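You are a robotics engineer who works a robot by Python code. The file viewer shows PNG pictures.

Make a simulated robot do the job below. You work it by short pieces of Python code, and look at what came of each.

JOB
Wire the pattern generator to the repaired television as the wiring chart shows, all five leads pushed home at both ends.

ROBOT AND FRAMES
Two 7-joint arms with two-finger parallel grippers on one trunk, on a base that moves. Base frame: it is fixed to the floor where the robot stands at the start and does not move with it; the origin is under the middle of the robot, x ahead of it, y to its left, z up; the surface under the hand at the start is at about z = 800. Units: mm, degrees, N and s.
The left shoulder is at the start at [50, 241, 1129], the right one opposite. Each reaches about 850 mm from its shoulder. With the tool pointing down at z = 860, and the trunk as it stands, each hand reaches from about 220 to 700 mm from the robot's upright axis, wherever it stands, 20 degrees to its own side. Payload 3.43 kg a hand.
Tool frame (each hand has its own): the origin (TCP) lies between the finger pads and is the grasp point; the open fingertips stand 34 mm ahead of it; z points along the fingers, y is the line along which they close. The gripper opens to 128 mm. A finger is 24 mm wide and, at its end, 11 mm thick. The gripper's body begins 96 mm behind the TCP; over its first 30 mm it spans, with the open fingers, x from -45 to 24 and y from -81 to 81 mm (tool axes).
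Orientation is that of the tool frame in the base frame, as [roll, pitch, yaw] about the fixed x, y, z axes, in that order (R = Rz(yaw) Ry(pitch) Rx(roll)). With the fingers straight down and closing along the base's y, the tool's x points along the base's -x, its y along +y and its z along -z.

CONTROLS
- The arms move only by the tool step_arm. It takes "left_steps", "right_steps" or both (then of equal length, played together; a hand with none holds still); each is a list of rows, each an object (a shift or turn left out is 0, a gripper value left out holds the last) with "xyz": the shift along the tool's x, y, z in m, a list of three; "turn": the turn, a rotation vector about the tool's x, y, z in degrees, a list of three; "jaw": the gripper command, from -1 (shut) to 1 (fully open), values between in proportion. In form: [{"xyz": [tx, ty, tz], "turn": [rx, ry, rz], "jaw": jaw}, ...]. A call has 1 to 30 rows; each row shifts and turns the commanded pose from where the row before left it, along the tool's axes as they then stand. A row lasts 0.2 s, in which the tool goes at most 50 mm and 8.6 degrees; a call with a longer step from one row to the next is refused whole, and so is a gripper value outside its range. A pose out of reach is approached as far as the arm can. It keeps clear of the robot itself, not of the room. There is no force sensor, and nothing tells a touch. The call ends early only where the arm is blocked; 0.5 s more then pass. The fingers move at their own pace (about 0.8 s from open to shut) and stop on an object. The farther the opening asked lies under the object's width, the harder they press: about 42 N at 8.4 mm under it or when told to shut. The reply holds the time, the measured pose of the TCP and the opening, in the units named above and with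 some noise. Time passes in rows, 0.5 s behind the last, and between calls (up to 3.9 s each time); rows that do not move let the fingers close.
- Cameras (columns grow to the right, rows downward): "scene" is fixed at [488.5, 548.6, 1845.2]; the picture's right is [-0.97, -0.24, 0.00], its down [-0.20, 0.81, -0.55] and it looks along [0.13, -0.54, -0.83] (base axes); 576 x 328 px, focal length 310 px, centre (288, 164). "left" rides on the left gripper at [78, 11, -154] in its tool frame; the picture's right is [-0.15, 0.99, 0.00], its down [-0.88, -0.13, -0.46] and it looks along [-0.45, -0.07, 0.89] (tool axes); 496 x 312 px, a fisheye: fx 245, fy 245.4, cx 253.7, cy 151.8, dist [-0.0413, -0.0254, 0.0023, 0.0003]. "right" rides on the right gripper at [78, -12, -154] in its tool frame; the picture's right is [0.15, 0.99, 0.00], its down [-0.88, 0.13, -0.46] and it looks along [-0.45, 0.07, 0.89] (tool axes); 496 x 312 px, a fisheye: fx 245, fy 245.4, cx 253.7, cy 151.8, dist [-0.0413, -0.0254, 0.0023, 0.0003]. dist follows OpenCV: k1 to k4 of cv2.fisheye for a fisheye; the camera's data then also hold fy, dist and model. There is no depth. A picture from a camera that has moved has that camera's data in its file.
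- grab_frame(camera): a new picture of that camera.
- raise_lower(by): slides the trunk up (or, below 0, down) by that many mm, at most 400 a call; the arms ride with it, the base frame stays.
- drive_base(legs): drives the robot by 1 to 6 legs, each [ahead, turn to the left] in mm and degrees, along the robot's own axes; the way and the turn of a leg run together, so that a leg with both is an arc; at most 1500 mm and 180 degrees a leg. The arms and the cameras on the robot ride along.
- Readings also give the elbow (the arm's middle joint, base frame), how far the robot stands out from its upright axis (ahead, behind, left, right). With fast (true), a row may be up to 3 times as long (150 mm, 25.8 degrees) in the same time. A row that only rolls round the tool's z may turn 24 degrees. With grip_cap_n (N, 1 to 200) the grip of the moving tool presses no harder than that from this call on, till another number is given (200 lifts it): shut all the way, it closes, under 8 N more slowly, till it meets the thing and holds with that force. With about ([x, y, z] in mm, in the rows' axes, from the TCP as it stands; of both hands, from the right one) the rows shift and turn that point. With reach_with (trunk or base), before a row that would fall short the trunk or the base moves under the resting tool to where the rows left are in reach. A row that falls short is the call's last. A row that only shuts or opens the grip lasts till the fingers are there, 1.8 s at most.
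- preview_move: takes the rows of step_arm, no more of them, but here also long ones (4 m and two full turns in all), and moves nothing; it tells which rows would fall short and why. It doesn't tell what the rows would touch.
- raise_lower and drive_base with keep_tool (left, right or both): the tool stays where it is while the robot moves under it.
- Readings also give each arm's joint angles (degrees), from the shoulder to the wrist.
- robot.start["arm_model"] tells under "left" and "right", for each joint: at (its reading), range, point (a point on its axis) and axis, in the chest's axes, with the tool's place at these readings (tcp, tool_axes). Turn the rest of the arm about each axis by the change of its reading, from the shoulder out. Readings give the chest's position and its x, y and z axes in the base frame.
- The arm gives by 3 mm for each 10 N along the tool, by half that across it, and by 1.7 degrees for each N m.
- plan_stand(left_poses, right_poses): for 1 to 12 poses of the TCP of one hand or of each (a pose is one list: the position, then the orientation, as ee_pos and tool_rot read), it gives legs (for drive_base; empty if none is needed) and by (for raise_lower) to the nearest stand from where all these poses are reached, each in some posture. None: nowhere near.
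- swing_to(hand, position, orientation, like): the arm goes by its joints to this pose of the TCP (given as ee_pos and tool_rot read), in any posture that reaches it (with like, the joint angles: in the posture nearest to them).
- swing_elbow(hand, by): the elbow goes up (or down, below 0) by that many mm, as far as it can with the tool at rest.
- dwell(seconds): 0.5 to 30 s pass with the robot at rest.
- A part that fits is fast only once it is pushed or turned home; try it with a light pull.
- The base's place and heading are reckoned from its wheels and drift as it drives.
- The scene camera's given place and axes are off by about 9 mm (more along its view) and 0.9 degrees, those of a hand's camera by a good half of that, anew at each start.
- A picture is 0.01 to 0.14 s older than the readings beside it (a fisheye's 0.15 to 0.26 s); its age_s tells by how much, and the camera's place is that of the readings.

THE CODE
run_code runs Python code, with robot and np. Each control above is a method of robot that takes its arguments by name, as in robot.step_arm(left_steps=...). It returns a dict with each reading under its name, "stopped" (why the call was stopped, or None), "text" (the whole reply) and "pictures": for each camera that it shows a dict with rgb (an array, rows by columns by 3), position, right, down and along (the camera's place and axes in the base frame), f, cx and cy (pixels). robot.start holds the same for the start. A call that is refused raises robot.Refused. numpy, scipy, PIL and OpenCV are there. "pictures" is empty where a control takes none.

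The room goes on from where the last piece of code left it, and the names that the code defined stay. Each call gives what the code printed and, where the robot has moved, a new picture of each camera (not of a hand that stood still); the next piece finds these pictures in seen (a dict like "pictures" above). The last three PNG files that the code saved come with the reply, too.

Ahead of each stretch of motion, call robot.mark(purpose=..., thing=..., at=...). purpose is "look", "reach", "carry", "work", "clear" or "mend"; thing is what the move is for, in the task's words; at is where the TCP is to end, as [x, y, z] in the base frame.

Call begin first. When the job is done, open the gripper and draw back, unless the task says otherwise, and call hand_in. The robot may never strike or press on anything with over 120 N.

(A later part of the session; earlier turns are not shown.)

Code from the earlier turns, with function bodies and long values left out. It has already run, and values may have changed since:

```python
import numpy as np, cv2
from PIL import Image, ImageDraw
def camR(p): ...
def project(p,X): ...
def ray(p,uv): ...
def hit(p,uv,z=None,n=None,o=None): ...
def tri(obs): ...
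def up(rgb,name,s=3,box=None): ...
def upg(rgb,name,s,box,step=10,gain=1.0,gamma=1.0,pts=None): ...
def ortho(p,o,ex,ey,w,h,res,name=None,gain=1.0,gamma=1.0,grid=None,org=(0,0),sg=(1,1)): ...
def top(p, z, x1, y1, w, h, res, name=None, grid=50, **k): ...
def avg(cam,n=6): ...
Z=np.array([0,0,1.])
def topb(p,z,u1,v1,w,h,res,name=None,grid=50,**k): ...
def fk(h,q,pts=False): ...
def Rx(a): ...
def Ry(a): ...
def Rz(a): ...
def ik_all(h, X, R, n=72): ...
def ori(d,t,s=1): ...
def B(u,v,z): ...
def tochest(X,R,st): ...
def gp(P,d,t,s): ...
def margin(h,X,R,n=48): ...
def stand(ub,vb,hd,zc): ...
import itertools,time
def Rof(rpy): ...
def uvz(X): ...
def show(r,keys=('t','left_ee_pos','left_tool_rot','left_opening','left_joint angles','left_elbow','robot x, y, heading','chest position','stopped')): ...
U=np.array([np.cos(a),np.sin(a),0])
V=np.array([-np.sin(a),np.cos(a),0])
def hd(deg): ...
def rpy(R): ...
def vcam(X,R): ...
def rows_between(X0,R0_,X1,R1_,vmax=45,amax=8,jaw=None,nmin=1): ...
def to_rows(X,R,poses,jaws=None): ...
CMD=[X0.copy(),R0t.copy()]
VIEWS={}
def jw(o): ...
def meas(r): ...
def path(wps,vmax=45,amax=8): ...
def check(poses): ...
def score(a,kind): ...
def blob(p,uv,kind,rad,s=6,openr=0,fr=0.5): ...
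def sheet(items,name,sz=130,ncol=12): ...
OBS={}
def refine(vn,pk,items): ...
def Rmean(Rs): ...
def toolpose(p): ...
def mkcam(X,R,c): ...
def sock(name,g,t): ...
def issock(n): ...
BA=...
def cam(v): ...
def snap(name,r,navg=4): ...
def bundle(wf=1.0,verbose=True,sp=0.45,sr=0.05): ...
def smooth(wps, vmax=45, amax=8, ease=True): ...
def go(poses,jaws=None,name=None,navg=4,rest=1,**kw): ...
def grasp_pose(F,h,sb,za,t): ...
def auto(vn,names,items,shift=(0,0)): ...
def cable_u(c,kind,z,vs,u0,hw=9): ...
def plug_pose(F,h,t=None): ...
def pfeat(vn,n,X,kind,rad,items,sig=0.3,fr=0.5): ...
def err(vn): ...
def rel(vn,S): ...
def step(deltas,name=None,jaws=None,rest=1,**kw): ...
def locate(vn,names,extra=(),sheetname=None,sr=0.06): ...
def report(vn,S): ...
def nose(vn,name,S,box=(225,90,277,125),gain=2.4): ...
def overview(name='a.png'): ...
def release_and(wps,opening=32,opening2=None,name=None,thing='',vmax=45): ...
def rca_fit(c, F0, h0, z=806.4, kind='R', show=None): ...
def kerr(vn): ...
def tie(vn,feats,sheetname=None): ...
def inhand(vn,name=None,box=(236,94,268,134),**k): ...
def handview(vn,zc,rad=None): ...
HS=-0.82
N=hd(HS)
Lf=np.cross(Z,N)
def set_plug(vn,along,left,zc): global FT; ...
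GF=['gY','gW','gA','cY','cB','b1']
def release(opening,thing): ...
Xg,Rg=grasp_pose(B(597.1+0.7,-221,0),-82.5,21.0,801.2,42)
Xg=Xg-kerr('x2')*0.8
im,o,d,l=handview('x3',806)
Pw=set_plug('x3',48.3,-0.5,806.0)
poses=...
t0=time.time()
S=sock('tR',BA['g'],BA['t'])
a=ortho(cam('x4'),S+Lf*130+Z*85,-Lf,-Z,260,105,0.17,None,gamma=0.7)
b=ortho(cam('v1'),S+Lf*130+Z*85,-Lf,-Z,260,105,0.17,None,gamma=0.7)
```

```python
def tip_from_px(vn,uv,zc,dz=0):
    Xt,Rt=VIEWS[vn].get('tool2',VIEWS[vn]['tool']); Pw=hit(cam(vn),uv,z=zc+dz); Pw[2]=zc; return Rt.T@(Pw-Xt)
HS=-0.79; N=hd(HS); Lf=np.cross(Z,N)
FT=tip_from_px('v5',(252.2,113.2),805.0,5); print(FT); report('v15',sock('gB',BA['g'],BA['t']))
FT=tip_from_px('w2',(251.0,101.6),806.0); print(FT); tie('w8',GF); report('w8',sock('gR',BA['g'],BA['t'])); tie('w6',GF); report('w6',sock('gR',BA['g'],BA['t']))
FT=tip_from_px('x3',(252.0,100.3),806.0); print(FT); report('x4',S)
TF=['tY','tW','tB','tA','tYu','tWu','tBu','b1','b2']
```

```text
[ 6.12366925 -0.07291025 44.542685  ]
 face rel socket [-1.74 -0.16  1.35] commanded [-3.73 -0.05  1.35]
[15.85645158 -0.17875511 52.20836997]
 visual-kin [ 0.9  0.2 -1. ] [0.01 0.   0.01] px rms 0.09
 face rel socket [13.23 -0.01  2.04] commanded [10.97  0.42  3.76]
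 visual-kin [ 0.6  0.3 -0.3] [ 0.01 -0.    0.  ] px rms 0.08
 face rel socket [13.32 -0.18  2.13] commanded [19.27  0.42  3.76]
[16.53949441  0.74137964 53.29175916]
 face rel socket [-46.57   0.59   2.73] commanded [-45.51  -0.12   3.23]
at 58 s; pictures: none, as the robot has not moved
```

```python
def cmdrel(S): d=CMD[0]+CMD[1]@FT-S; return np.array([d@N,d@Lf,d[2]])
def approach(vn_prev,S,aim,name,feats,vmax=18):
    e=rel(vn_prev,S)-cmdrel(S); dl=np.array(aim)-e-cmdrel(S)
    X=CMD[0]+N*dl[0]+Lf*dl[1]+Z*dl[2]
    poses=smooth([(X-N*min(15,dl[0]*0.6),CMD[1]),(X,CMD[1])],vmax=vmax)
    go(poses,None,name,rest=2); tie(name,feats); report(name,S)
approach('x4',S,(-3.5,0,1.8),'x5',TF+['tRu'])
inhand('x5','a.png',box=(232,86,272,122),gain=1.6,pts=[project(cam('x5'),S)])
```

```text
x5 t 59.2 tcp [675.8 -20.9 922.9] err [-0.3 -0.9 -1.3] rot err [-0.2 -0.1  0. ] open 10.8 q [  76   41  -90   94 -144   76   88] chest z 1207.6
 visual-kin [-0.4 -0.6  0.4] [-0.01  0.03  0.  ] px rms 0.06
 face rel socket [-3.07 -2.33  1.49] commanded [-2.45 -0.7   2.3 ]
at 59 s; pictures: scene, left, a.png
```

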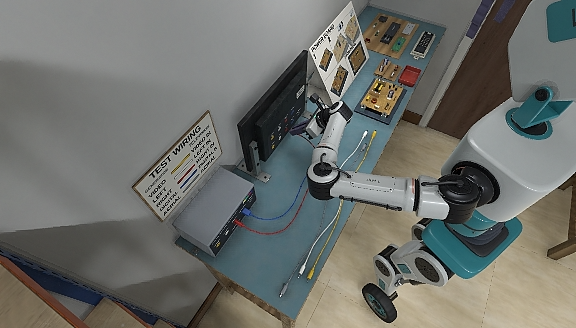

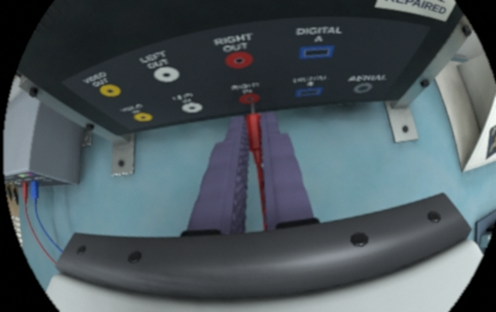

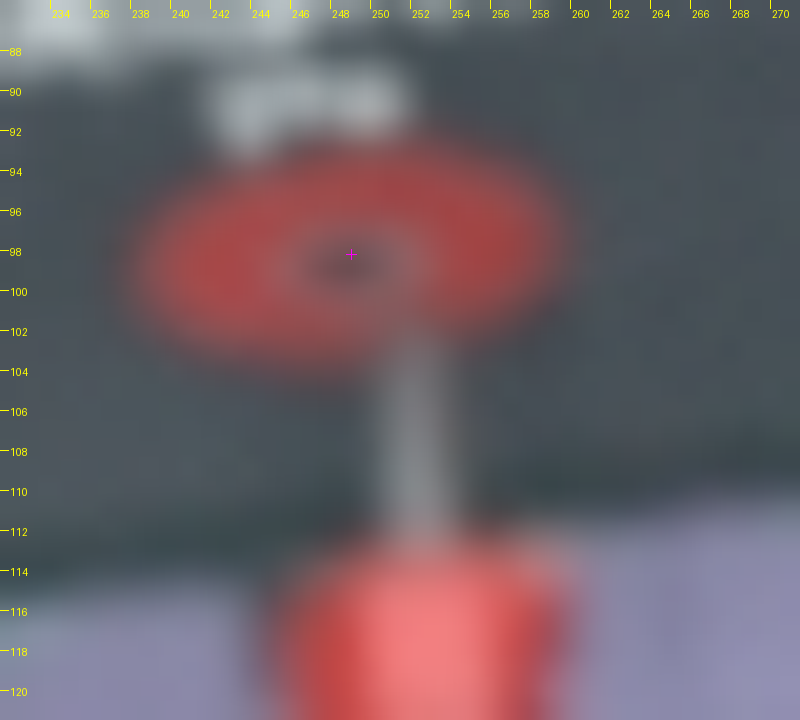

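```python
robot.mark(purpose='work',thing='red plug into television RIGHT IN',at=plug_pose(S+N*13,HS)[0].round().tolist())
r=step([(0.6,1.3,0.2),(0.6,1.1,0.2)],'x6',rest=2); tie('x6',TF+['tRu']); report('x6',S)
inhand('x6','a.png',box=(232,86,272,122),gain=1.6,pts=[project(cam('x6'),S)])
```

```text
x6 t 60.1 tcp [675.7 -17.5 923.1] err [-1.6  0.1 -1.5] rot err [-0.2 -0.1  0. ] open 10.8 q [  76   41  -90   95 -144   76   88] chest z 1207.6
 visual-kin [-0.2 -1.3  0.4] [ 0.   -0.   -0.04] px rms 0.06
 face rel socket [-2.99  0.39  1.71] commanded [-1.25  1.7   2.7 ]
at 60 s; pictures: scene, left, a.png
```

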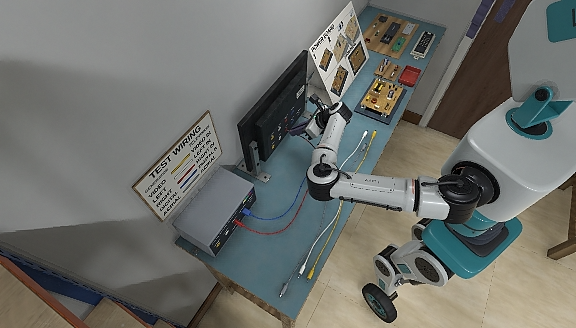

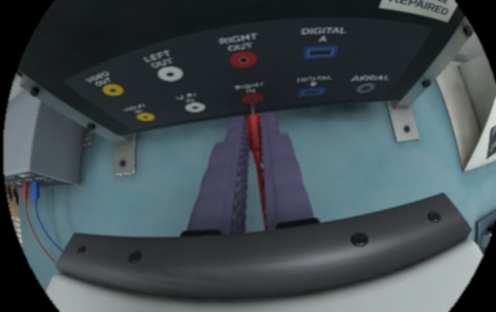

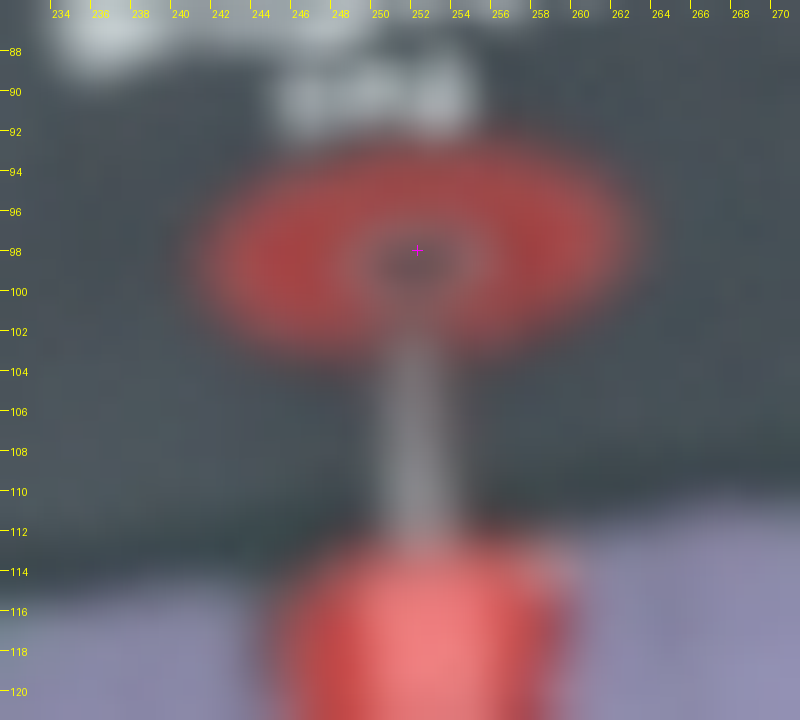

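```python
def push_home(pre,S,feats,home,first,entered,over=9.0):
    # first: list of row deltas; then on to home if it has entered
    step(first,pre+'a',rest=2); tie(pre+'a',feats); report(pre+'a',S)
    a=rel(pre+'a',S)[0]
    if a<entered: print('not entered'); return False
    return finish(pre,S,feats,home,over)
def finish(pre,S,feats,home,over=9.0):
    rem=home+over-2.5-cmdrel(S)[0]; n=int(np.ceil(rem/2.6))
    step([(rem/n,0,0)]*n,pre+'b',rest=2); tie(pre+'b',feats); report(pre+'b',S)
    step([(1.5,0,0),(1.5,0,0)],pre+'c',rest=2); tie(pre+'c',feats); report(pre+'c',S)
    return True
def pull(pre,S,feats,last):
    back=cmdrel(S)[0]-rel(last,S)[0]+2.3
    step([(-back*0.4,0,0),(-back*0.4,0,0),(-back*0.2,0,0)],pre+'d',rest=2); tie(pre+'d',feats); report(pre+'d',S)
    Image.fromarray(np.hstack([inhand(v,box=(234,100,272,156),gain=1.6,pts=[project(cam(v),S)]) for v in(last,pre+'d')])).save('a.png')
ok=push_home('x7',S,TF+['tRu'],12.0,[(1.5,-0.3,0.1),(1.7,0,0),(2,0,0),(2.5,0,0)],1.3)
if ok and abs(rel('x7c',S)[0]-rel('x7b',S)[0])<0.5 and rel('x7c',S)[0]>10.5: pull('x7',S,TF+['tRu'],'x7c')
else: inhand(list(VIEWS)[-1],'a.png',box=(232,92,272,140),gain=1.6)
```

```text
x7a t 61.4 tcp [682.2 -18.3 923.9] err [-2.8 -0.3 -0.7] rot err [-0.3  0.3 -0.3] open 10.8 q [  76   41  -90   93 -143   75   87] chest z 1207.6
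 visual-kin [-0.  -0.9 -0.1] [-0.02 -0.01  0.01] px rms 0.08
 face rel socket [ 3.56 -0.27  1.81] commanded [6.45 1.4  2.8 ]
x7b t 62.9 tcp [691.6 -18.4 923.6] err [-5.4 -0.3 -1. ] rot err [-0.3  0.6 -0.3] open 10.4 q [  76   40  -90   91 -142   74   85] chest z 1207.2
 visual-kin [-1.3 -0.9  0.5] [ 0.01  0.04 -0.05] px rms 0.1
 face rel socket [11.5  -0.38  1.78] commanded [18.5  1.4  2.8]
x7c t 63.8 tcp [692.8 -18.9 923.5] err [-7.2 -0.7 -1.1] rot err [-0.2  0.7 -0.3] open 10.4 q [  76   40  -90   90 -142   74   85] chest z 1207.2
 visual-kin [-0.3 -0.7  0.5] [-0.02  0.   -0.01] px rms 0.08
 face rel socket [13.67 -0.44  1.66] commanded [21.5  1.4  2.8]
at 64 s; pictures: scene, left, a.png
```

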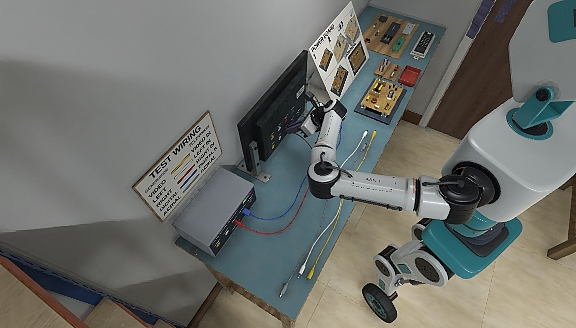

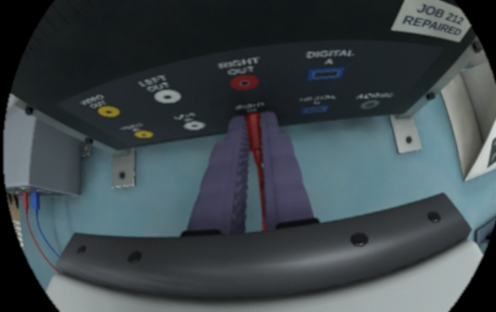

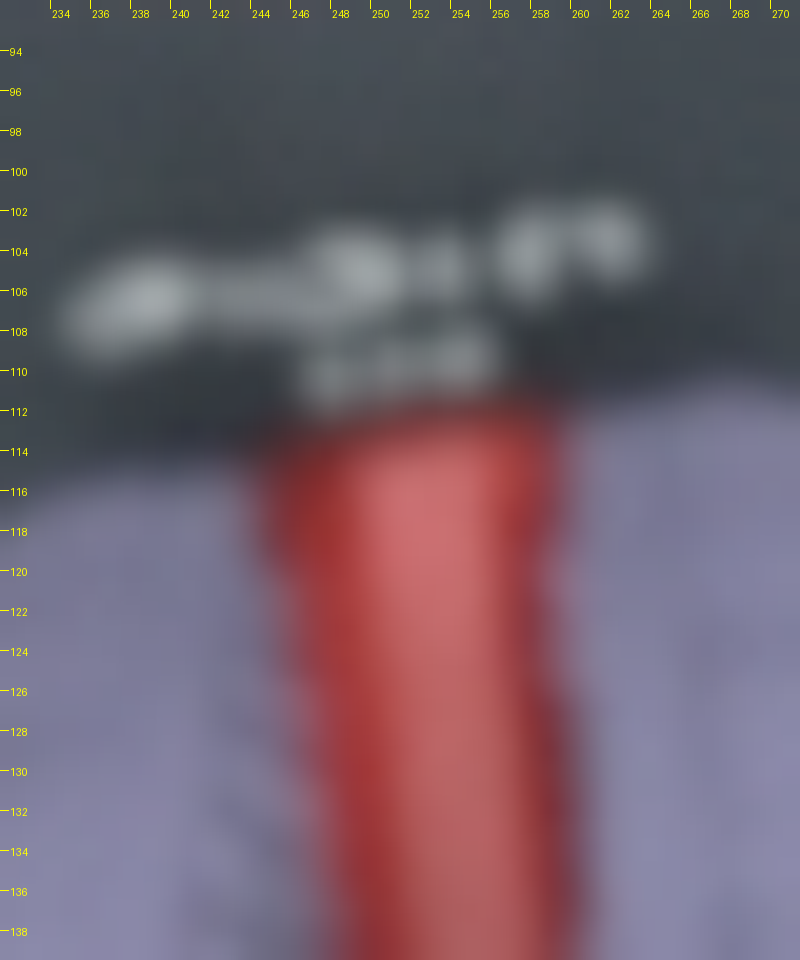

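```python
step([(1.2,0,0),(1.2,0,0)],'x7e',rest=2); tie('x7e',TF+['tRu']); report('x7e',S)
if abs(rel('x7e',S)[0]-rel('x7c',S)[0])<0.5: pull('x7',S,TF+['tRu'],'x7e')
Rn,Sn=overview('b.png')
```

```text
x7e t 64.7 tcp [693.  -18.8 923.5] err [-9.4 -0.6 -1.2] rot err [-0.2  1.2 -0.4] open 10.4 q [  76   40  -89   90 -141   74   84] chest z 1207.3
 visual-kin [-0.1 -0.8  0.8] [ 0.   -0.01 -0.04] px rms 0.09
 face rel socket [13.75 -0.58  1.38] commanded [23.9  1.4  2.8]
x7d t 65.8 tcp [691.4 -18.9 923.4] err [ 1.4 -0.9 -1.2] rot err [-0.4 -0.2 -0.3] open 10.4 q [  76   40  -91   91 -144   74   87] chest z 1209.8
 visual-kin [ 0.7 -0.6 -0.1] [ 0.01  0.03 -0.03] px rms 0.08
 face rel socket [13.66 -0.54  1.66] commanded [11.45  1.4   2.8 ]
at 66 s; pictures: scene, a.png, b.png
```

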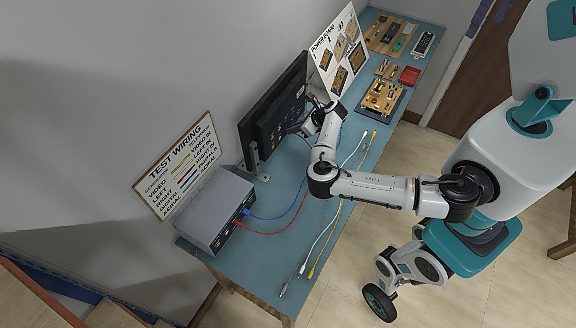

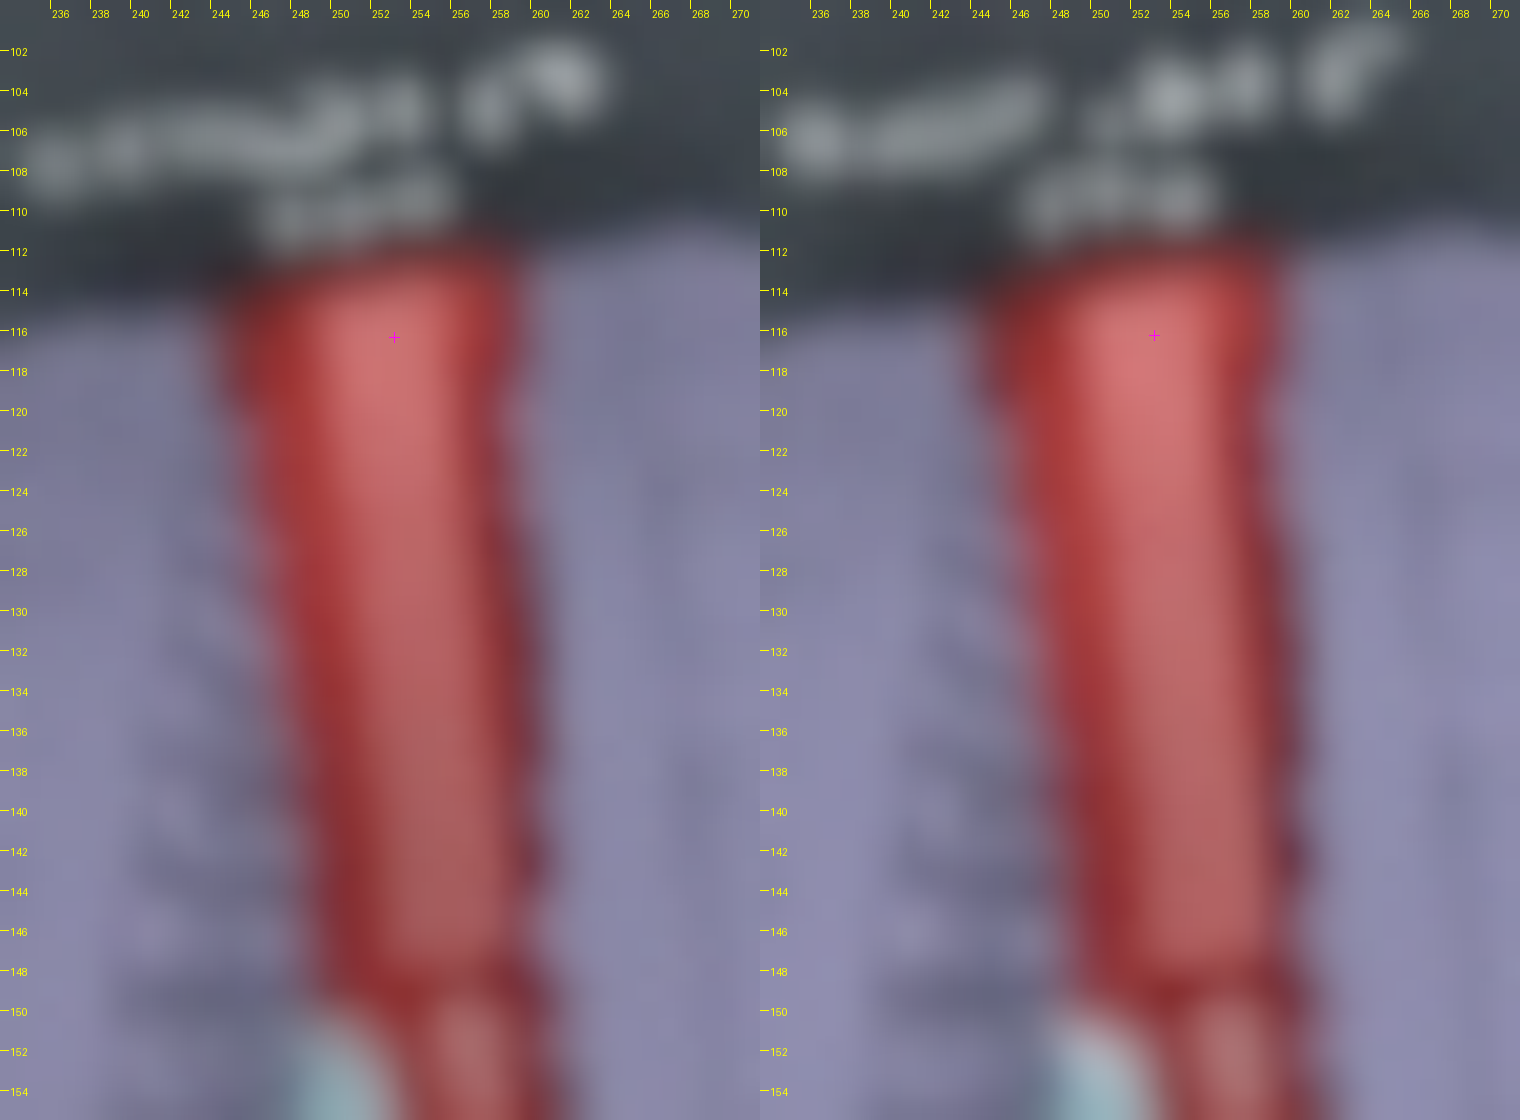

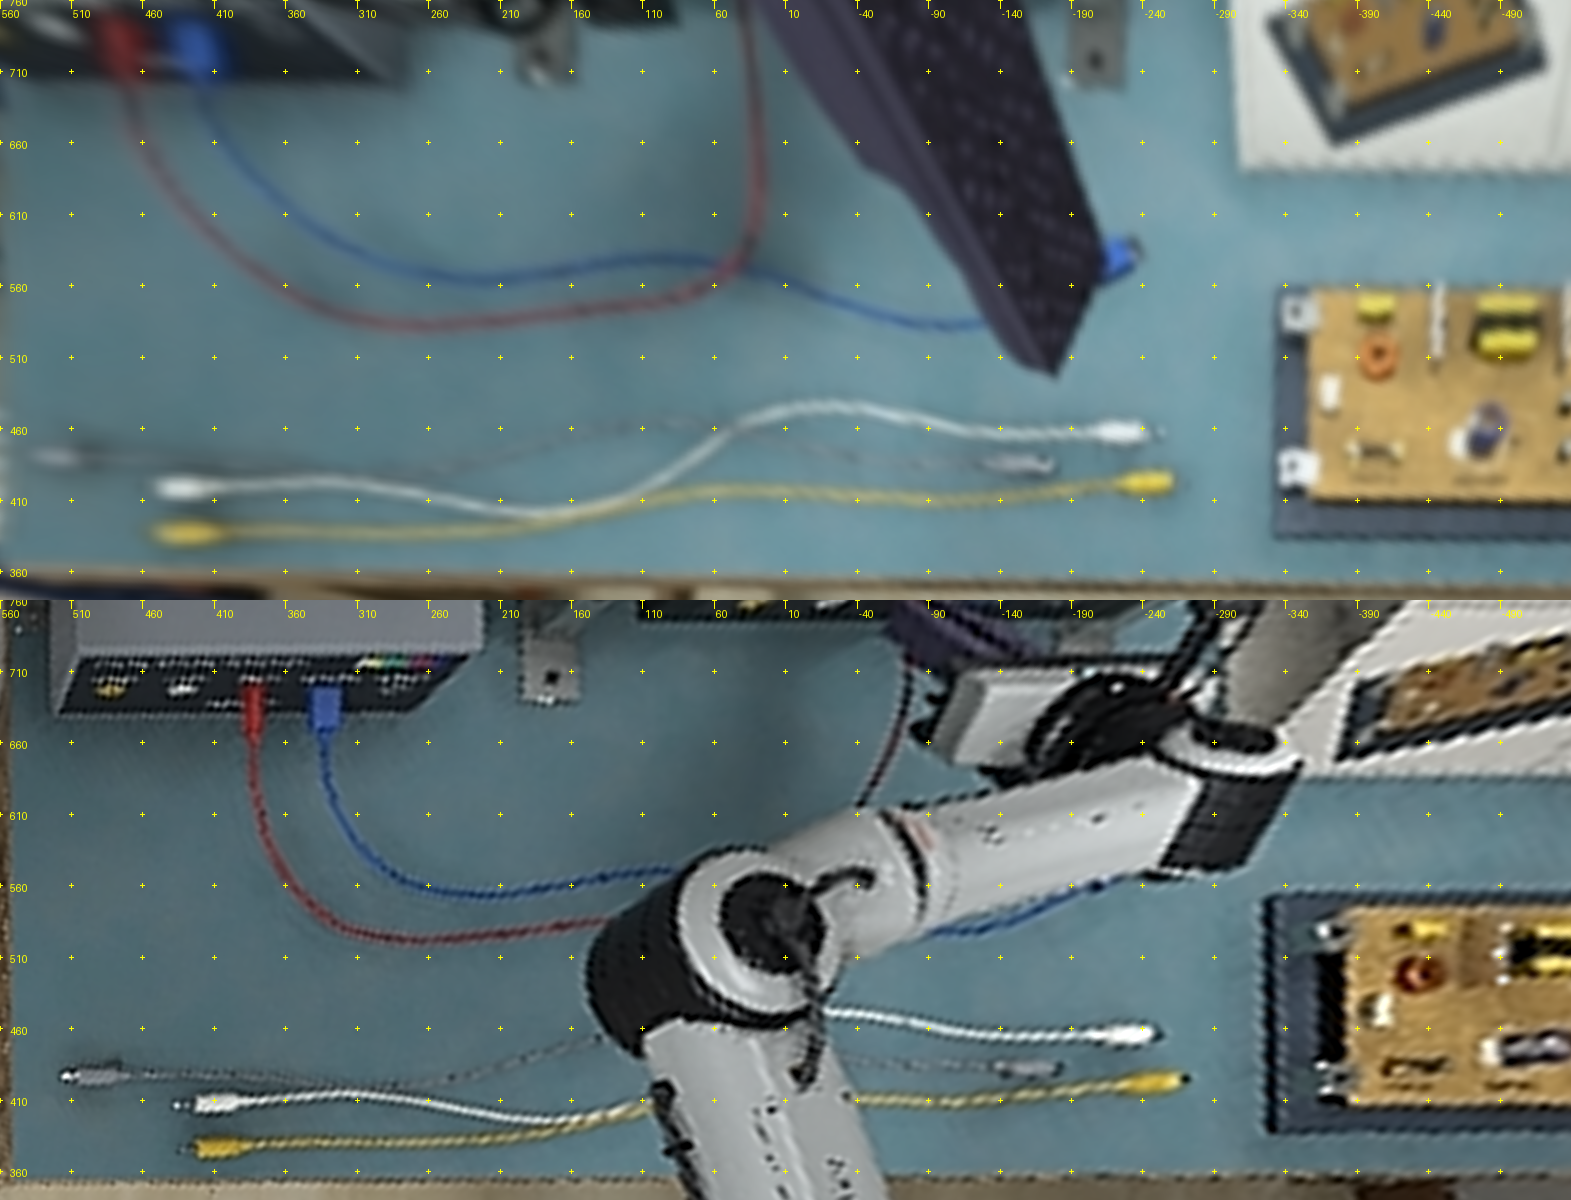

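```python
ims=[topb(cam(v),809,605,-180,80,70,0.1,None,grid=10,gamma=0.8) for v in('x3','x4')]
Image.fromarray(np.hstack(ims)).save('a.png')
```

```text
at 66 s; pictures: a.png
```

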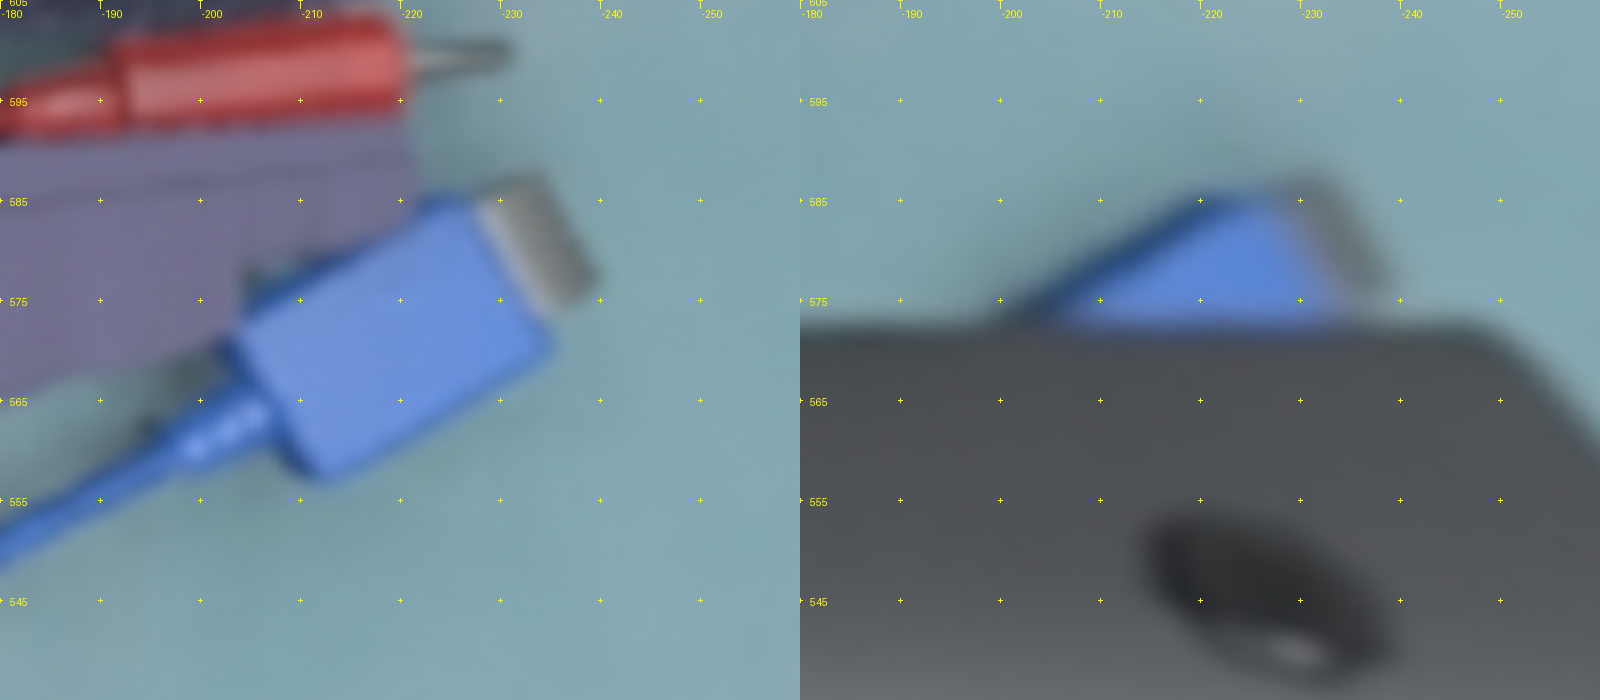

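```python
X1,R1_=release(24,'red plug in television RIGHT IN')
Xg,Rg=grasp_pose(B(578,-231,0),-59.3,20.5,800.7,42)
robot.mark(purpose='reach',thing='blue lead, television end',at=Xg.round().tolist())
poses=smooth([(X1-N*28+Z*30,R1_),(B(600,-130,925),ori(hd(-40),42)),(Xg+Z*42,Rg),(Xg+Z*18,Rg)])
if check(poses):
    r=go(poses,[None]*4+[jw(34)]+[None]*(len(poses)-5),'y1',rest=2); tie('y1',['b2','s2l','tA'],'b.png')
    im,o,d,l=handview('y1',809); im.save('a.png'); print(uvz(o),np.degrees(np.arctan2(d@V,d@U)))
```

```text
None t 66.7 tcp [691.4 -18.  925. ] err [-0.6  0.   0.4] rot err [0.1 0.  0.3] open 23.9 q [  76   40  -91   91 -143   74   86] chest z 1211.1
y1 t 69.4 tcp [ 559.5 -201.4  852.7] err [-0.9  0.1  0.7] rot err [ 0.1 -0.   0. ] open 33.7 q [  72   31  -98   89 -136   38   46] chest z 1211.3
 visual-kin [ 0.3 -0.1  0.2] [ 0. -0. -0.] px rms 0.02
[ 559.9 -201.5  809. ] -59.28180884499632
at 69 s; pictures: scene, left, b.png, a.png
```

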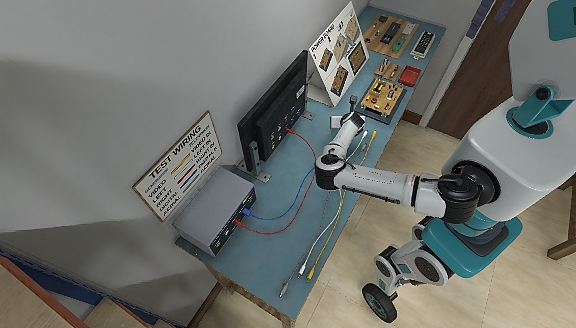

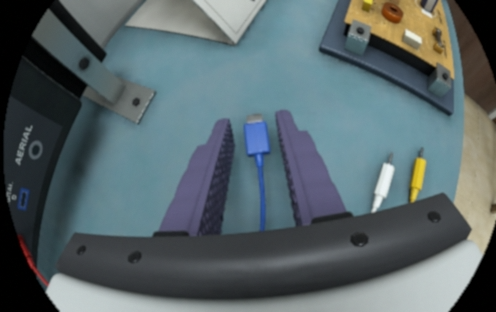

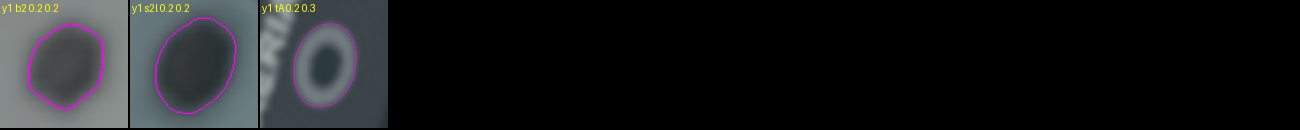

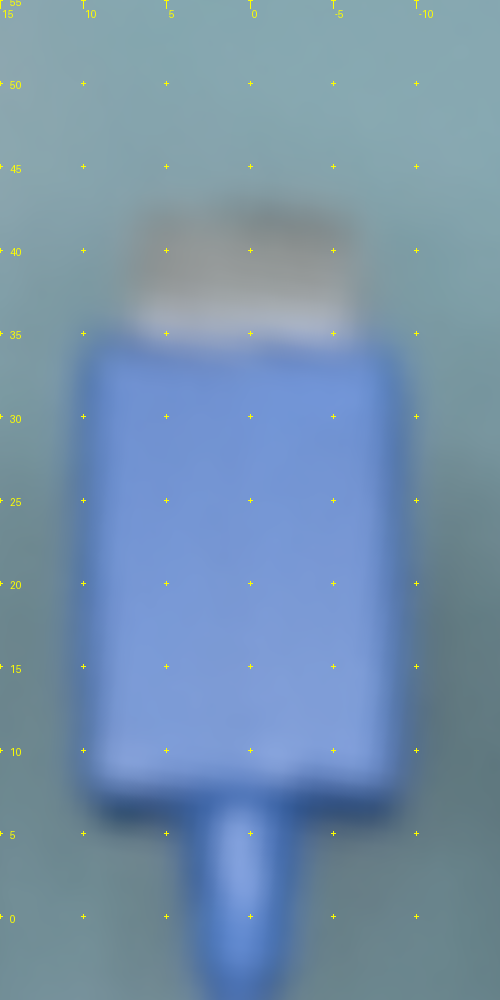

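```python
def descend_grip(hv,along,left,name,feats,want=34.5,ztcp=834.4,dh=0):
    im,o,d,l=handview(hv,806); X2=VIEWS[hv].get('tool2',VIEWS[hv]['tool'])[0]
    zk=(X2[2]+VIEWS[hv]['tool'][0][2])/2
    X=CMD[0]+d*(along-want)+l*left+Z*(ztcp-zk); R=Rz(np.radians(dh))@CMD[1]
    if dh: X=X+(d*want-Rz(np.radians(dh))@d*want)
    poses=smooth([(X,R)],vmax=10)
    go(poses+[poses[-1]],[None]*len(poses)+[-1.0],name,rest=1)
    if feats: tie(name,feats)
    im,o,d,l=handview(name,806); Image.fromarray(np.hstack([np.array(im)[:800],inhand(name)])).save('a.png')
descend_grip('y1',34.8,0.5,'y2',['b2','s2l','tA'])
```

```text
y2 t 71.4 tcp [ 561.5 -200.8  834.2] err [0.5 0.7 0.6] rot err [-0.  -0.1  0. ] open 18.7 q [  71   30 -100   87 -138   36   47] chest z 1208.6
 visual-kin [ 0.3 -0.1 -0.3] [ 0. -0. -0.] px rms 0.04
at 71 s; pictures: scene, left, a.png
```

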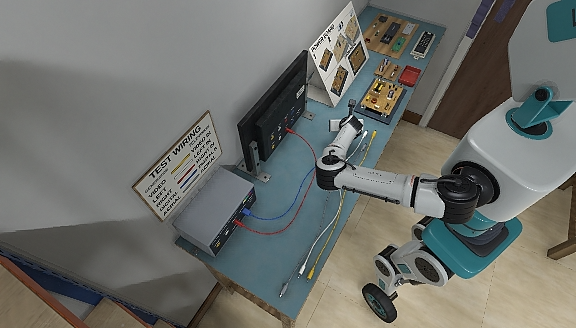

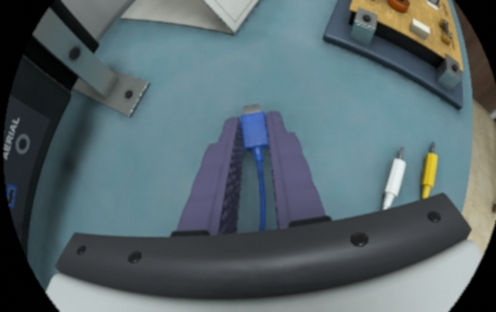

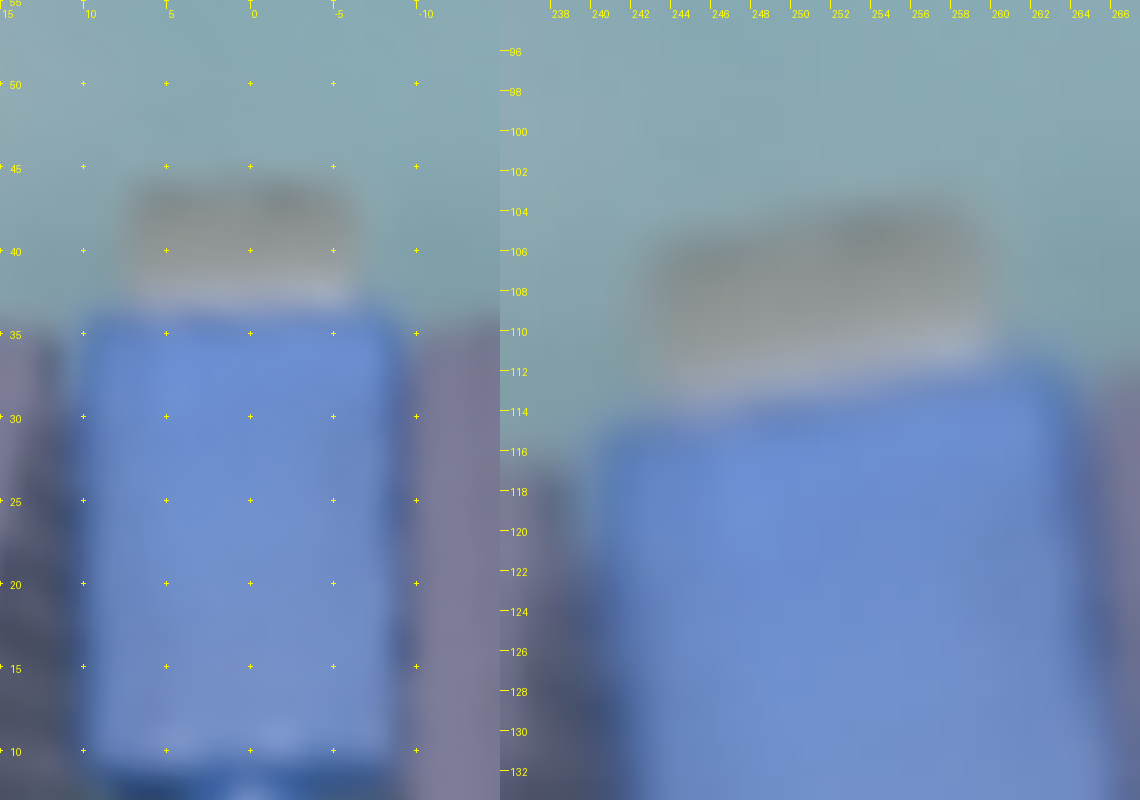

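```python
FT=tip_from_px('y2',(251.9,112.7),805.0,5); print(FT)
Xt,Rt=VIEWS['y2']['tool2']; Pw=Xt+Rt@FT
S=sock('tB',BA['g'],BA['t'])
robot.mark(purpose='carry',thing='blue lead to television DIGITAL B',at=plug_pose(S-N*14,HS)[0].round().tolist())
E0=N*-0.7+Lf*-1.4+Z*-0.9
aim=Z*1.5-E0
poses=smooth([plug_pose(Pw+Z*35,-57),plug_pose(B(640,-100,893),-12),plug_pose(S-N*50+aim,HS),plug_pose(S-N*15.5+aim,HS)],vmax=30)
FB=['tY','tW','tA','tYu','tWu','tRu','tBu','b1','b2']
if check(poses):
    r=go(poses,None,'y3',rest=2); tie('y3',FB,'b.png'); report('y3',S)
    Image.fromarray(np.hstack([inhand('y2'),inhand('y3',box=(232,94,272,134),gain=1.6,pts=[project(cam('y3'),S)])])).save('a.png')
```

```text
[ 6.46051701 -0.25744348 44.76811221]
y3 t 74.3 tcp [674.9 -66.4 925. ] err [-1.3  1.6  0.3] rot err [ 0.3 -0.3 -0.1] open 18.7 q [  74   33  -86   88 -146   79   86] chest z 1207.0
 visual-kin [-0.5 -0.3 -0.2] [0.01 0.04 0.03] px rms 0.09
 face rel socket [-16.56   2.77   2.64] commanded [-14.8   1.4   2.4]
at 74 s; pictures: scene, left, b.png, a.png
```

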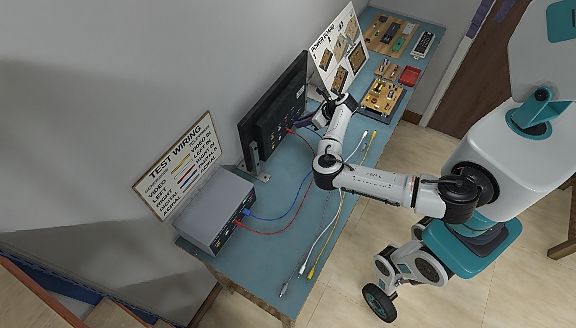

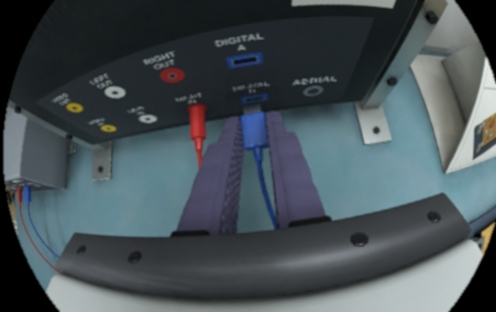

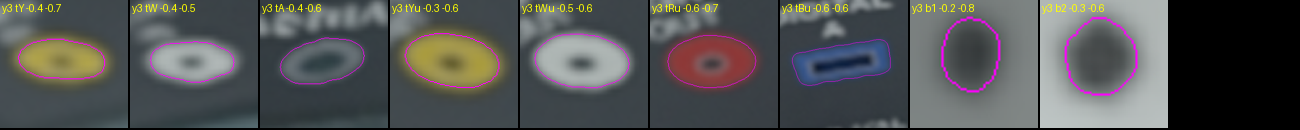

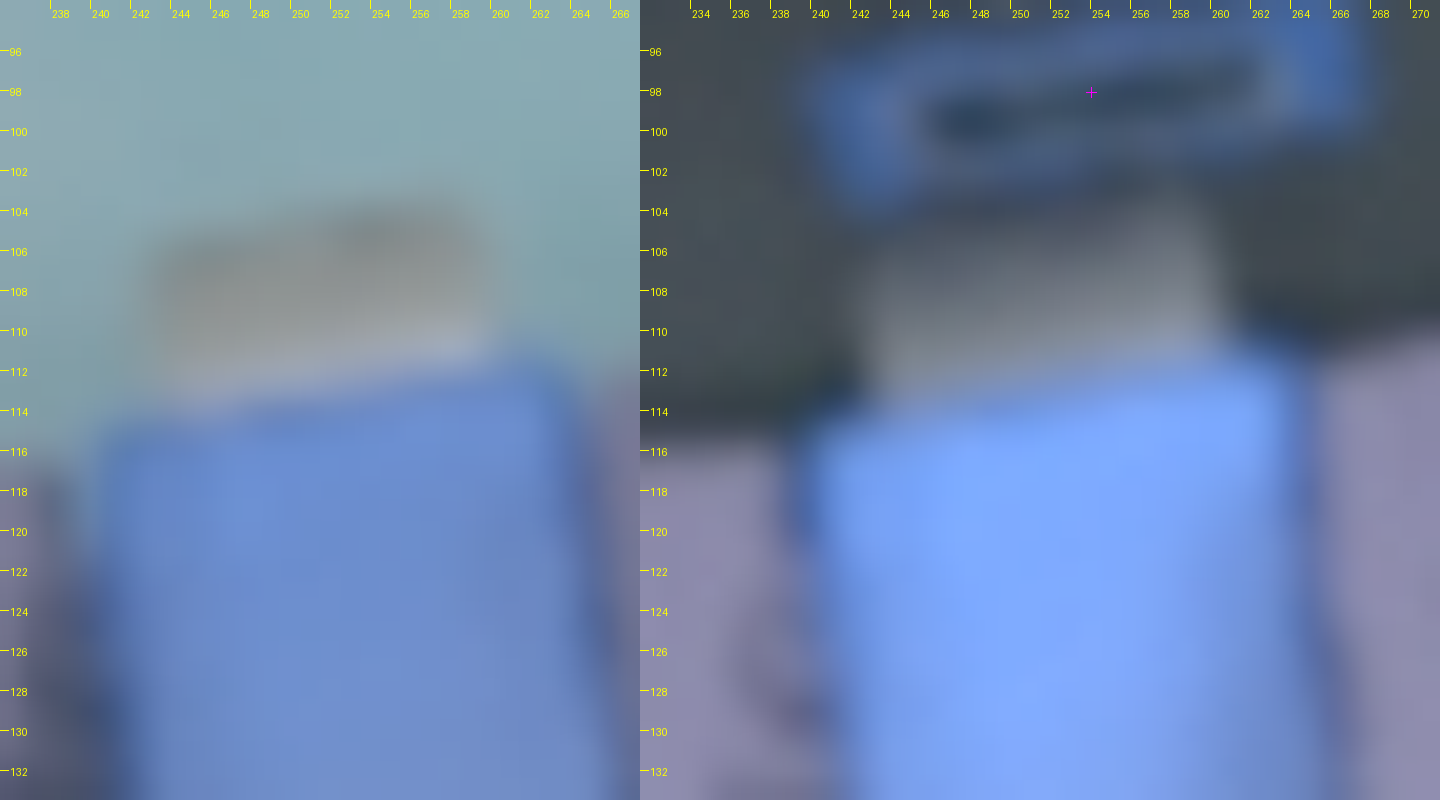

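```python
robot.mark(purpose='work',thing='blue plug into television DIGITAL B',at=plug_pose(S,HS)[0].round().tolist())
r=step([(1.2,-1.6,-0.6),(1.5,-1.2,-0.5),(1.2,0,0)],'y4',rest=2); tie('y4',FB); report('y4',S)
inhand('y4','a.png',box=(232,92,272,122),gain=1.6,pts=[project(cam('y4'),S)])
```

```text
y4 t 75.4 tcp [678.9 -70.6 923.2] err [-1.2  0.3 -0.3] rot err [ 0.2 -0.2 -0. ] open 18.7 q [  74   32  -86   86 -146   78   86] chest z 1207.0
 visual-kin [-0.7  0.2  0.2] [ 0.01  0.03 -0.03] px rms 0.1
 face rel socket [-12.77  -0.84   1.28] commanded [-10.9  -1.4   1.3]
at 75 s; pictures: scene, left, a.png
```

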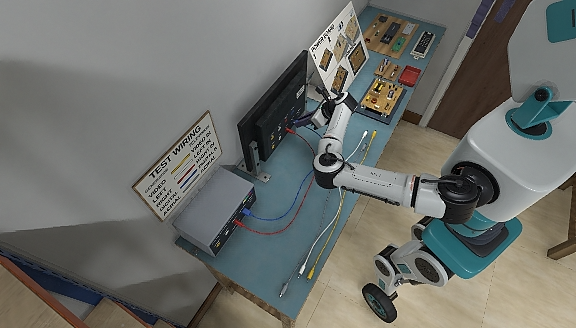

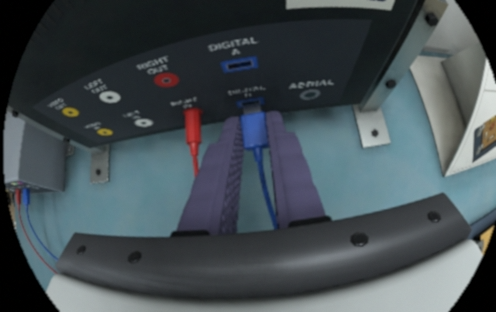

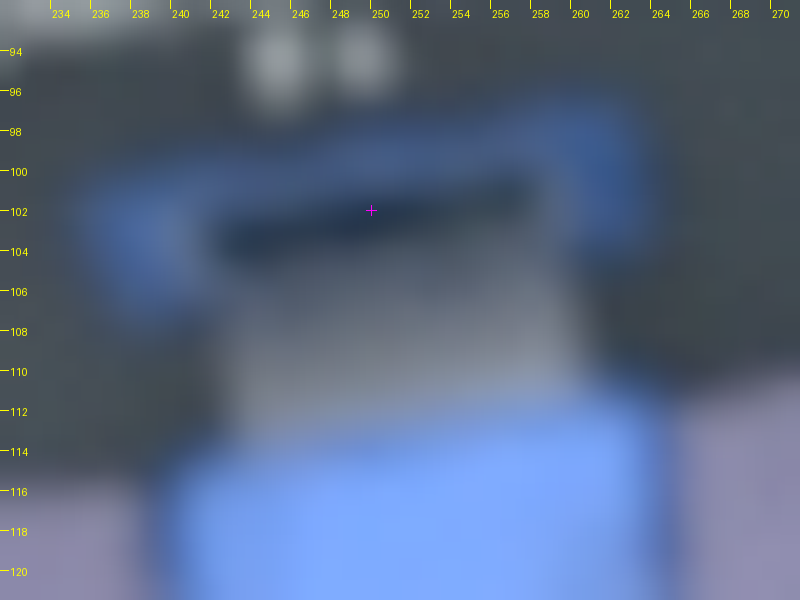

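```python
ok=push_home('y5',S,FB,-1.7,[(1.0,0.7,0.5),(1.5,0,0),(1.5,0,0),(1.5,0,0),(1.5,0,0)],-9.3,over=11)
last=list(VIEWS)[-1]
inhand(last,'a.png',box=(232,92,272,140),gain=1.6,pts=[project(cam(last),S)])
```

```text
y5a t 76.9 tcp [683.9 -69.5 923.4] err [-3.2  0.7 -0.6] rot err [-0.1  0.2 -0.2] open 18.7 q [  75   32  -87   85 -144   77   85] chest z 1207.0
 visual-kin [-0.3 -0.5  0.1] [ 0.29 -0.06  0.04] px rms 0.14
 face rel socket [-7.53 -0.5   1.14] commanded [-3.9 -0.7  1.8]
y5b t 78.4 tcp [690.6 -69.4 923.5] err [-7.2  1.  -0.6] rot err [ 0.1  0.7 -0.1] open 18.7 q [  75   31  -87   83 -143   76   84] chest z 1208.7
 visual-kin [-0.1 -0.4  0.2] [ 0.    0.03 -0.02] px rms 0.08
 face rel socket [-0.93 -0.19  1.  ] commanded [ 6.8 -0.7  1.8]
y5c t 79.3 tcp [691.2 -69.6 923.4] err [-9.6  0.9 -0.7] rot err [ 0.2  1.  -0.1] open 18.7 q [  75   31  -87   82 -143   76   83] chest z 1208.5
 visual-kin [-0.5 -0.2  0.4] [-0.03 -0.01  0.01] px rms 0.06
 face rel socket [-0.88 -0.15  0.95] commanded [ 9.8 -0.7  1.8]
at 79 s; pictures: scene, left, a.png
```

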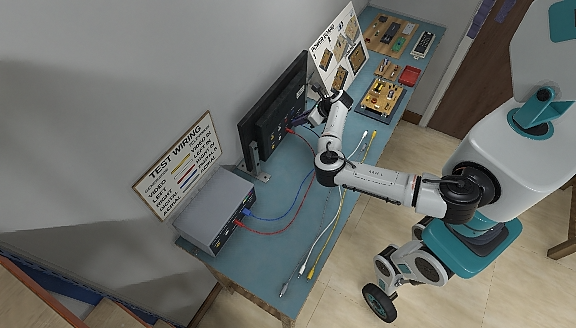

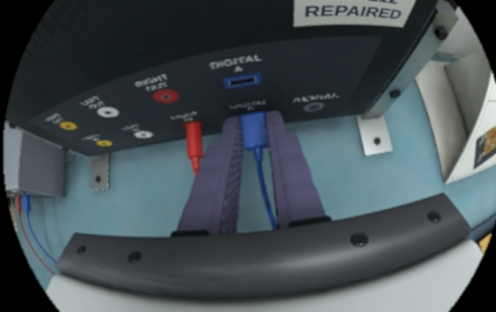

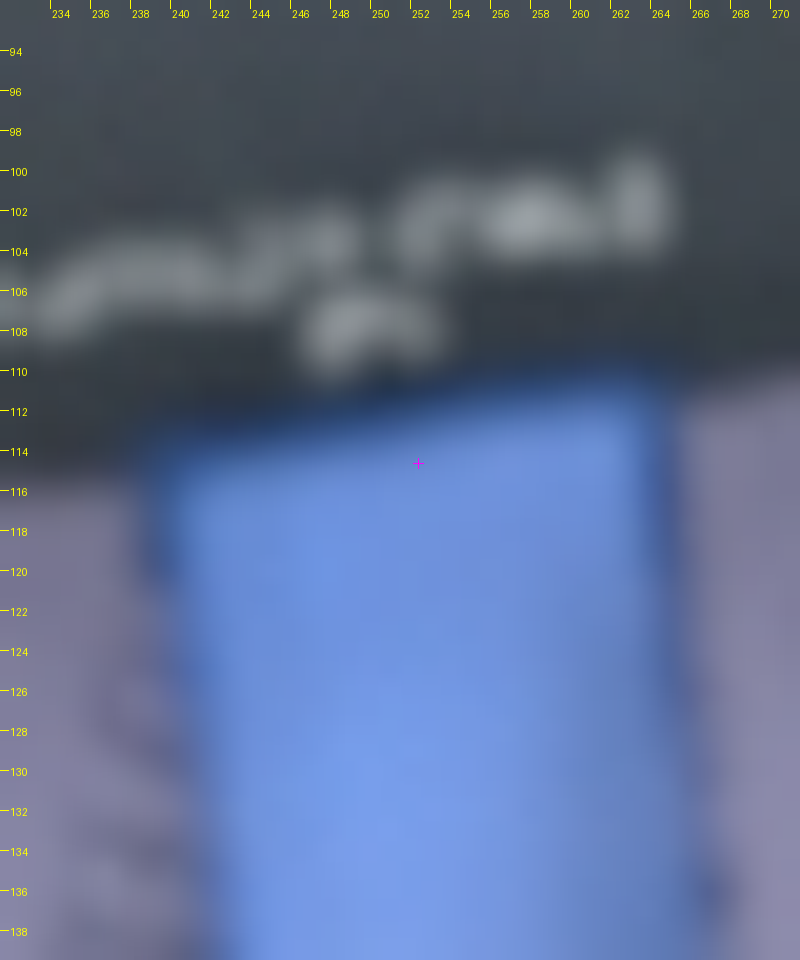

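```python
pull('y5',S,FB,'y5c')
ims=[topb(cam(v),805,475,-130,150,80,0.1,None,grid=10,gamma=0.8) for v in('x3','y2')]
Image.fromarray(np.vstack(ims)).save('a.png')
Rn,Sn=overview('b.png')
```

```text
y5d t 80.4 tcp [689.5 -70.  923.6] err [ 1.6  0.3 -0.4] rot err [-0.2 -0.3 -0.1] open 18.7 q [  74   32  -87   84 -145   76   85] chest z 1208.8
 visual-kin [ 0.5  0.3 -0.5] [ 0.02  0.03 -0.01] px rms 0.08
 face rel socket [-0.93 -0.17  1.  ] commanded [-3.18 -0.7   1.8 ]
at 80 s; pictures: scene, right, a.png, b.png
```

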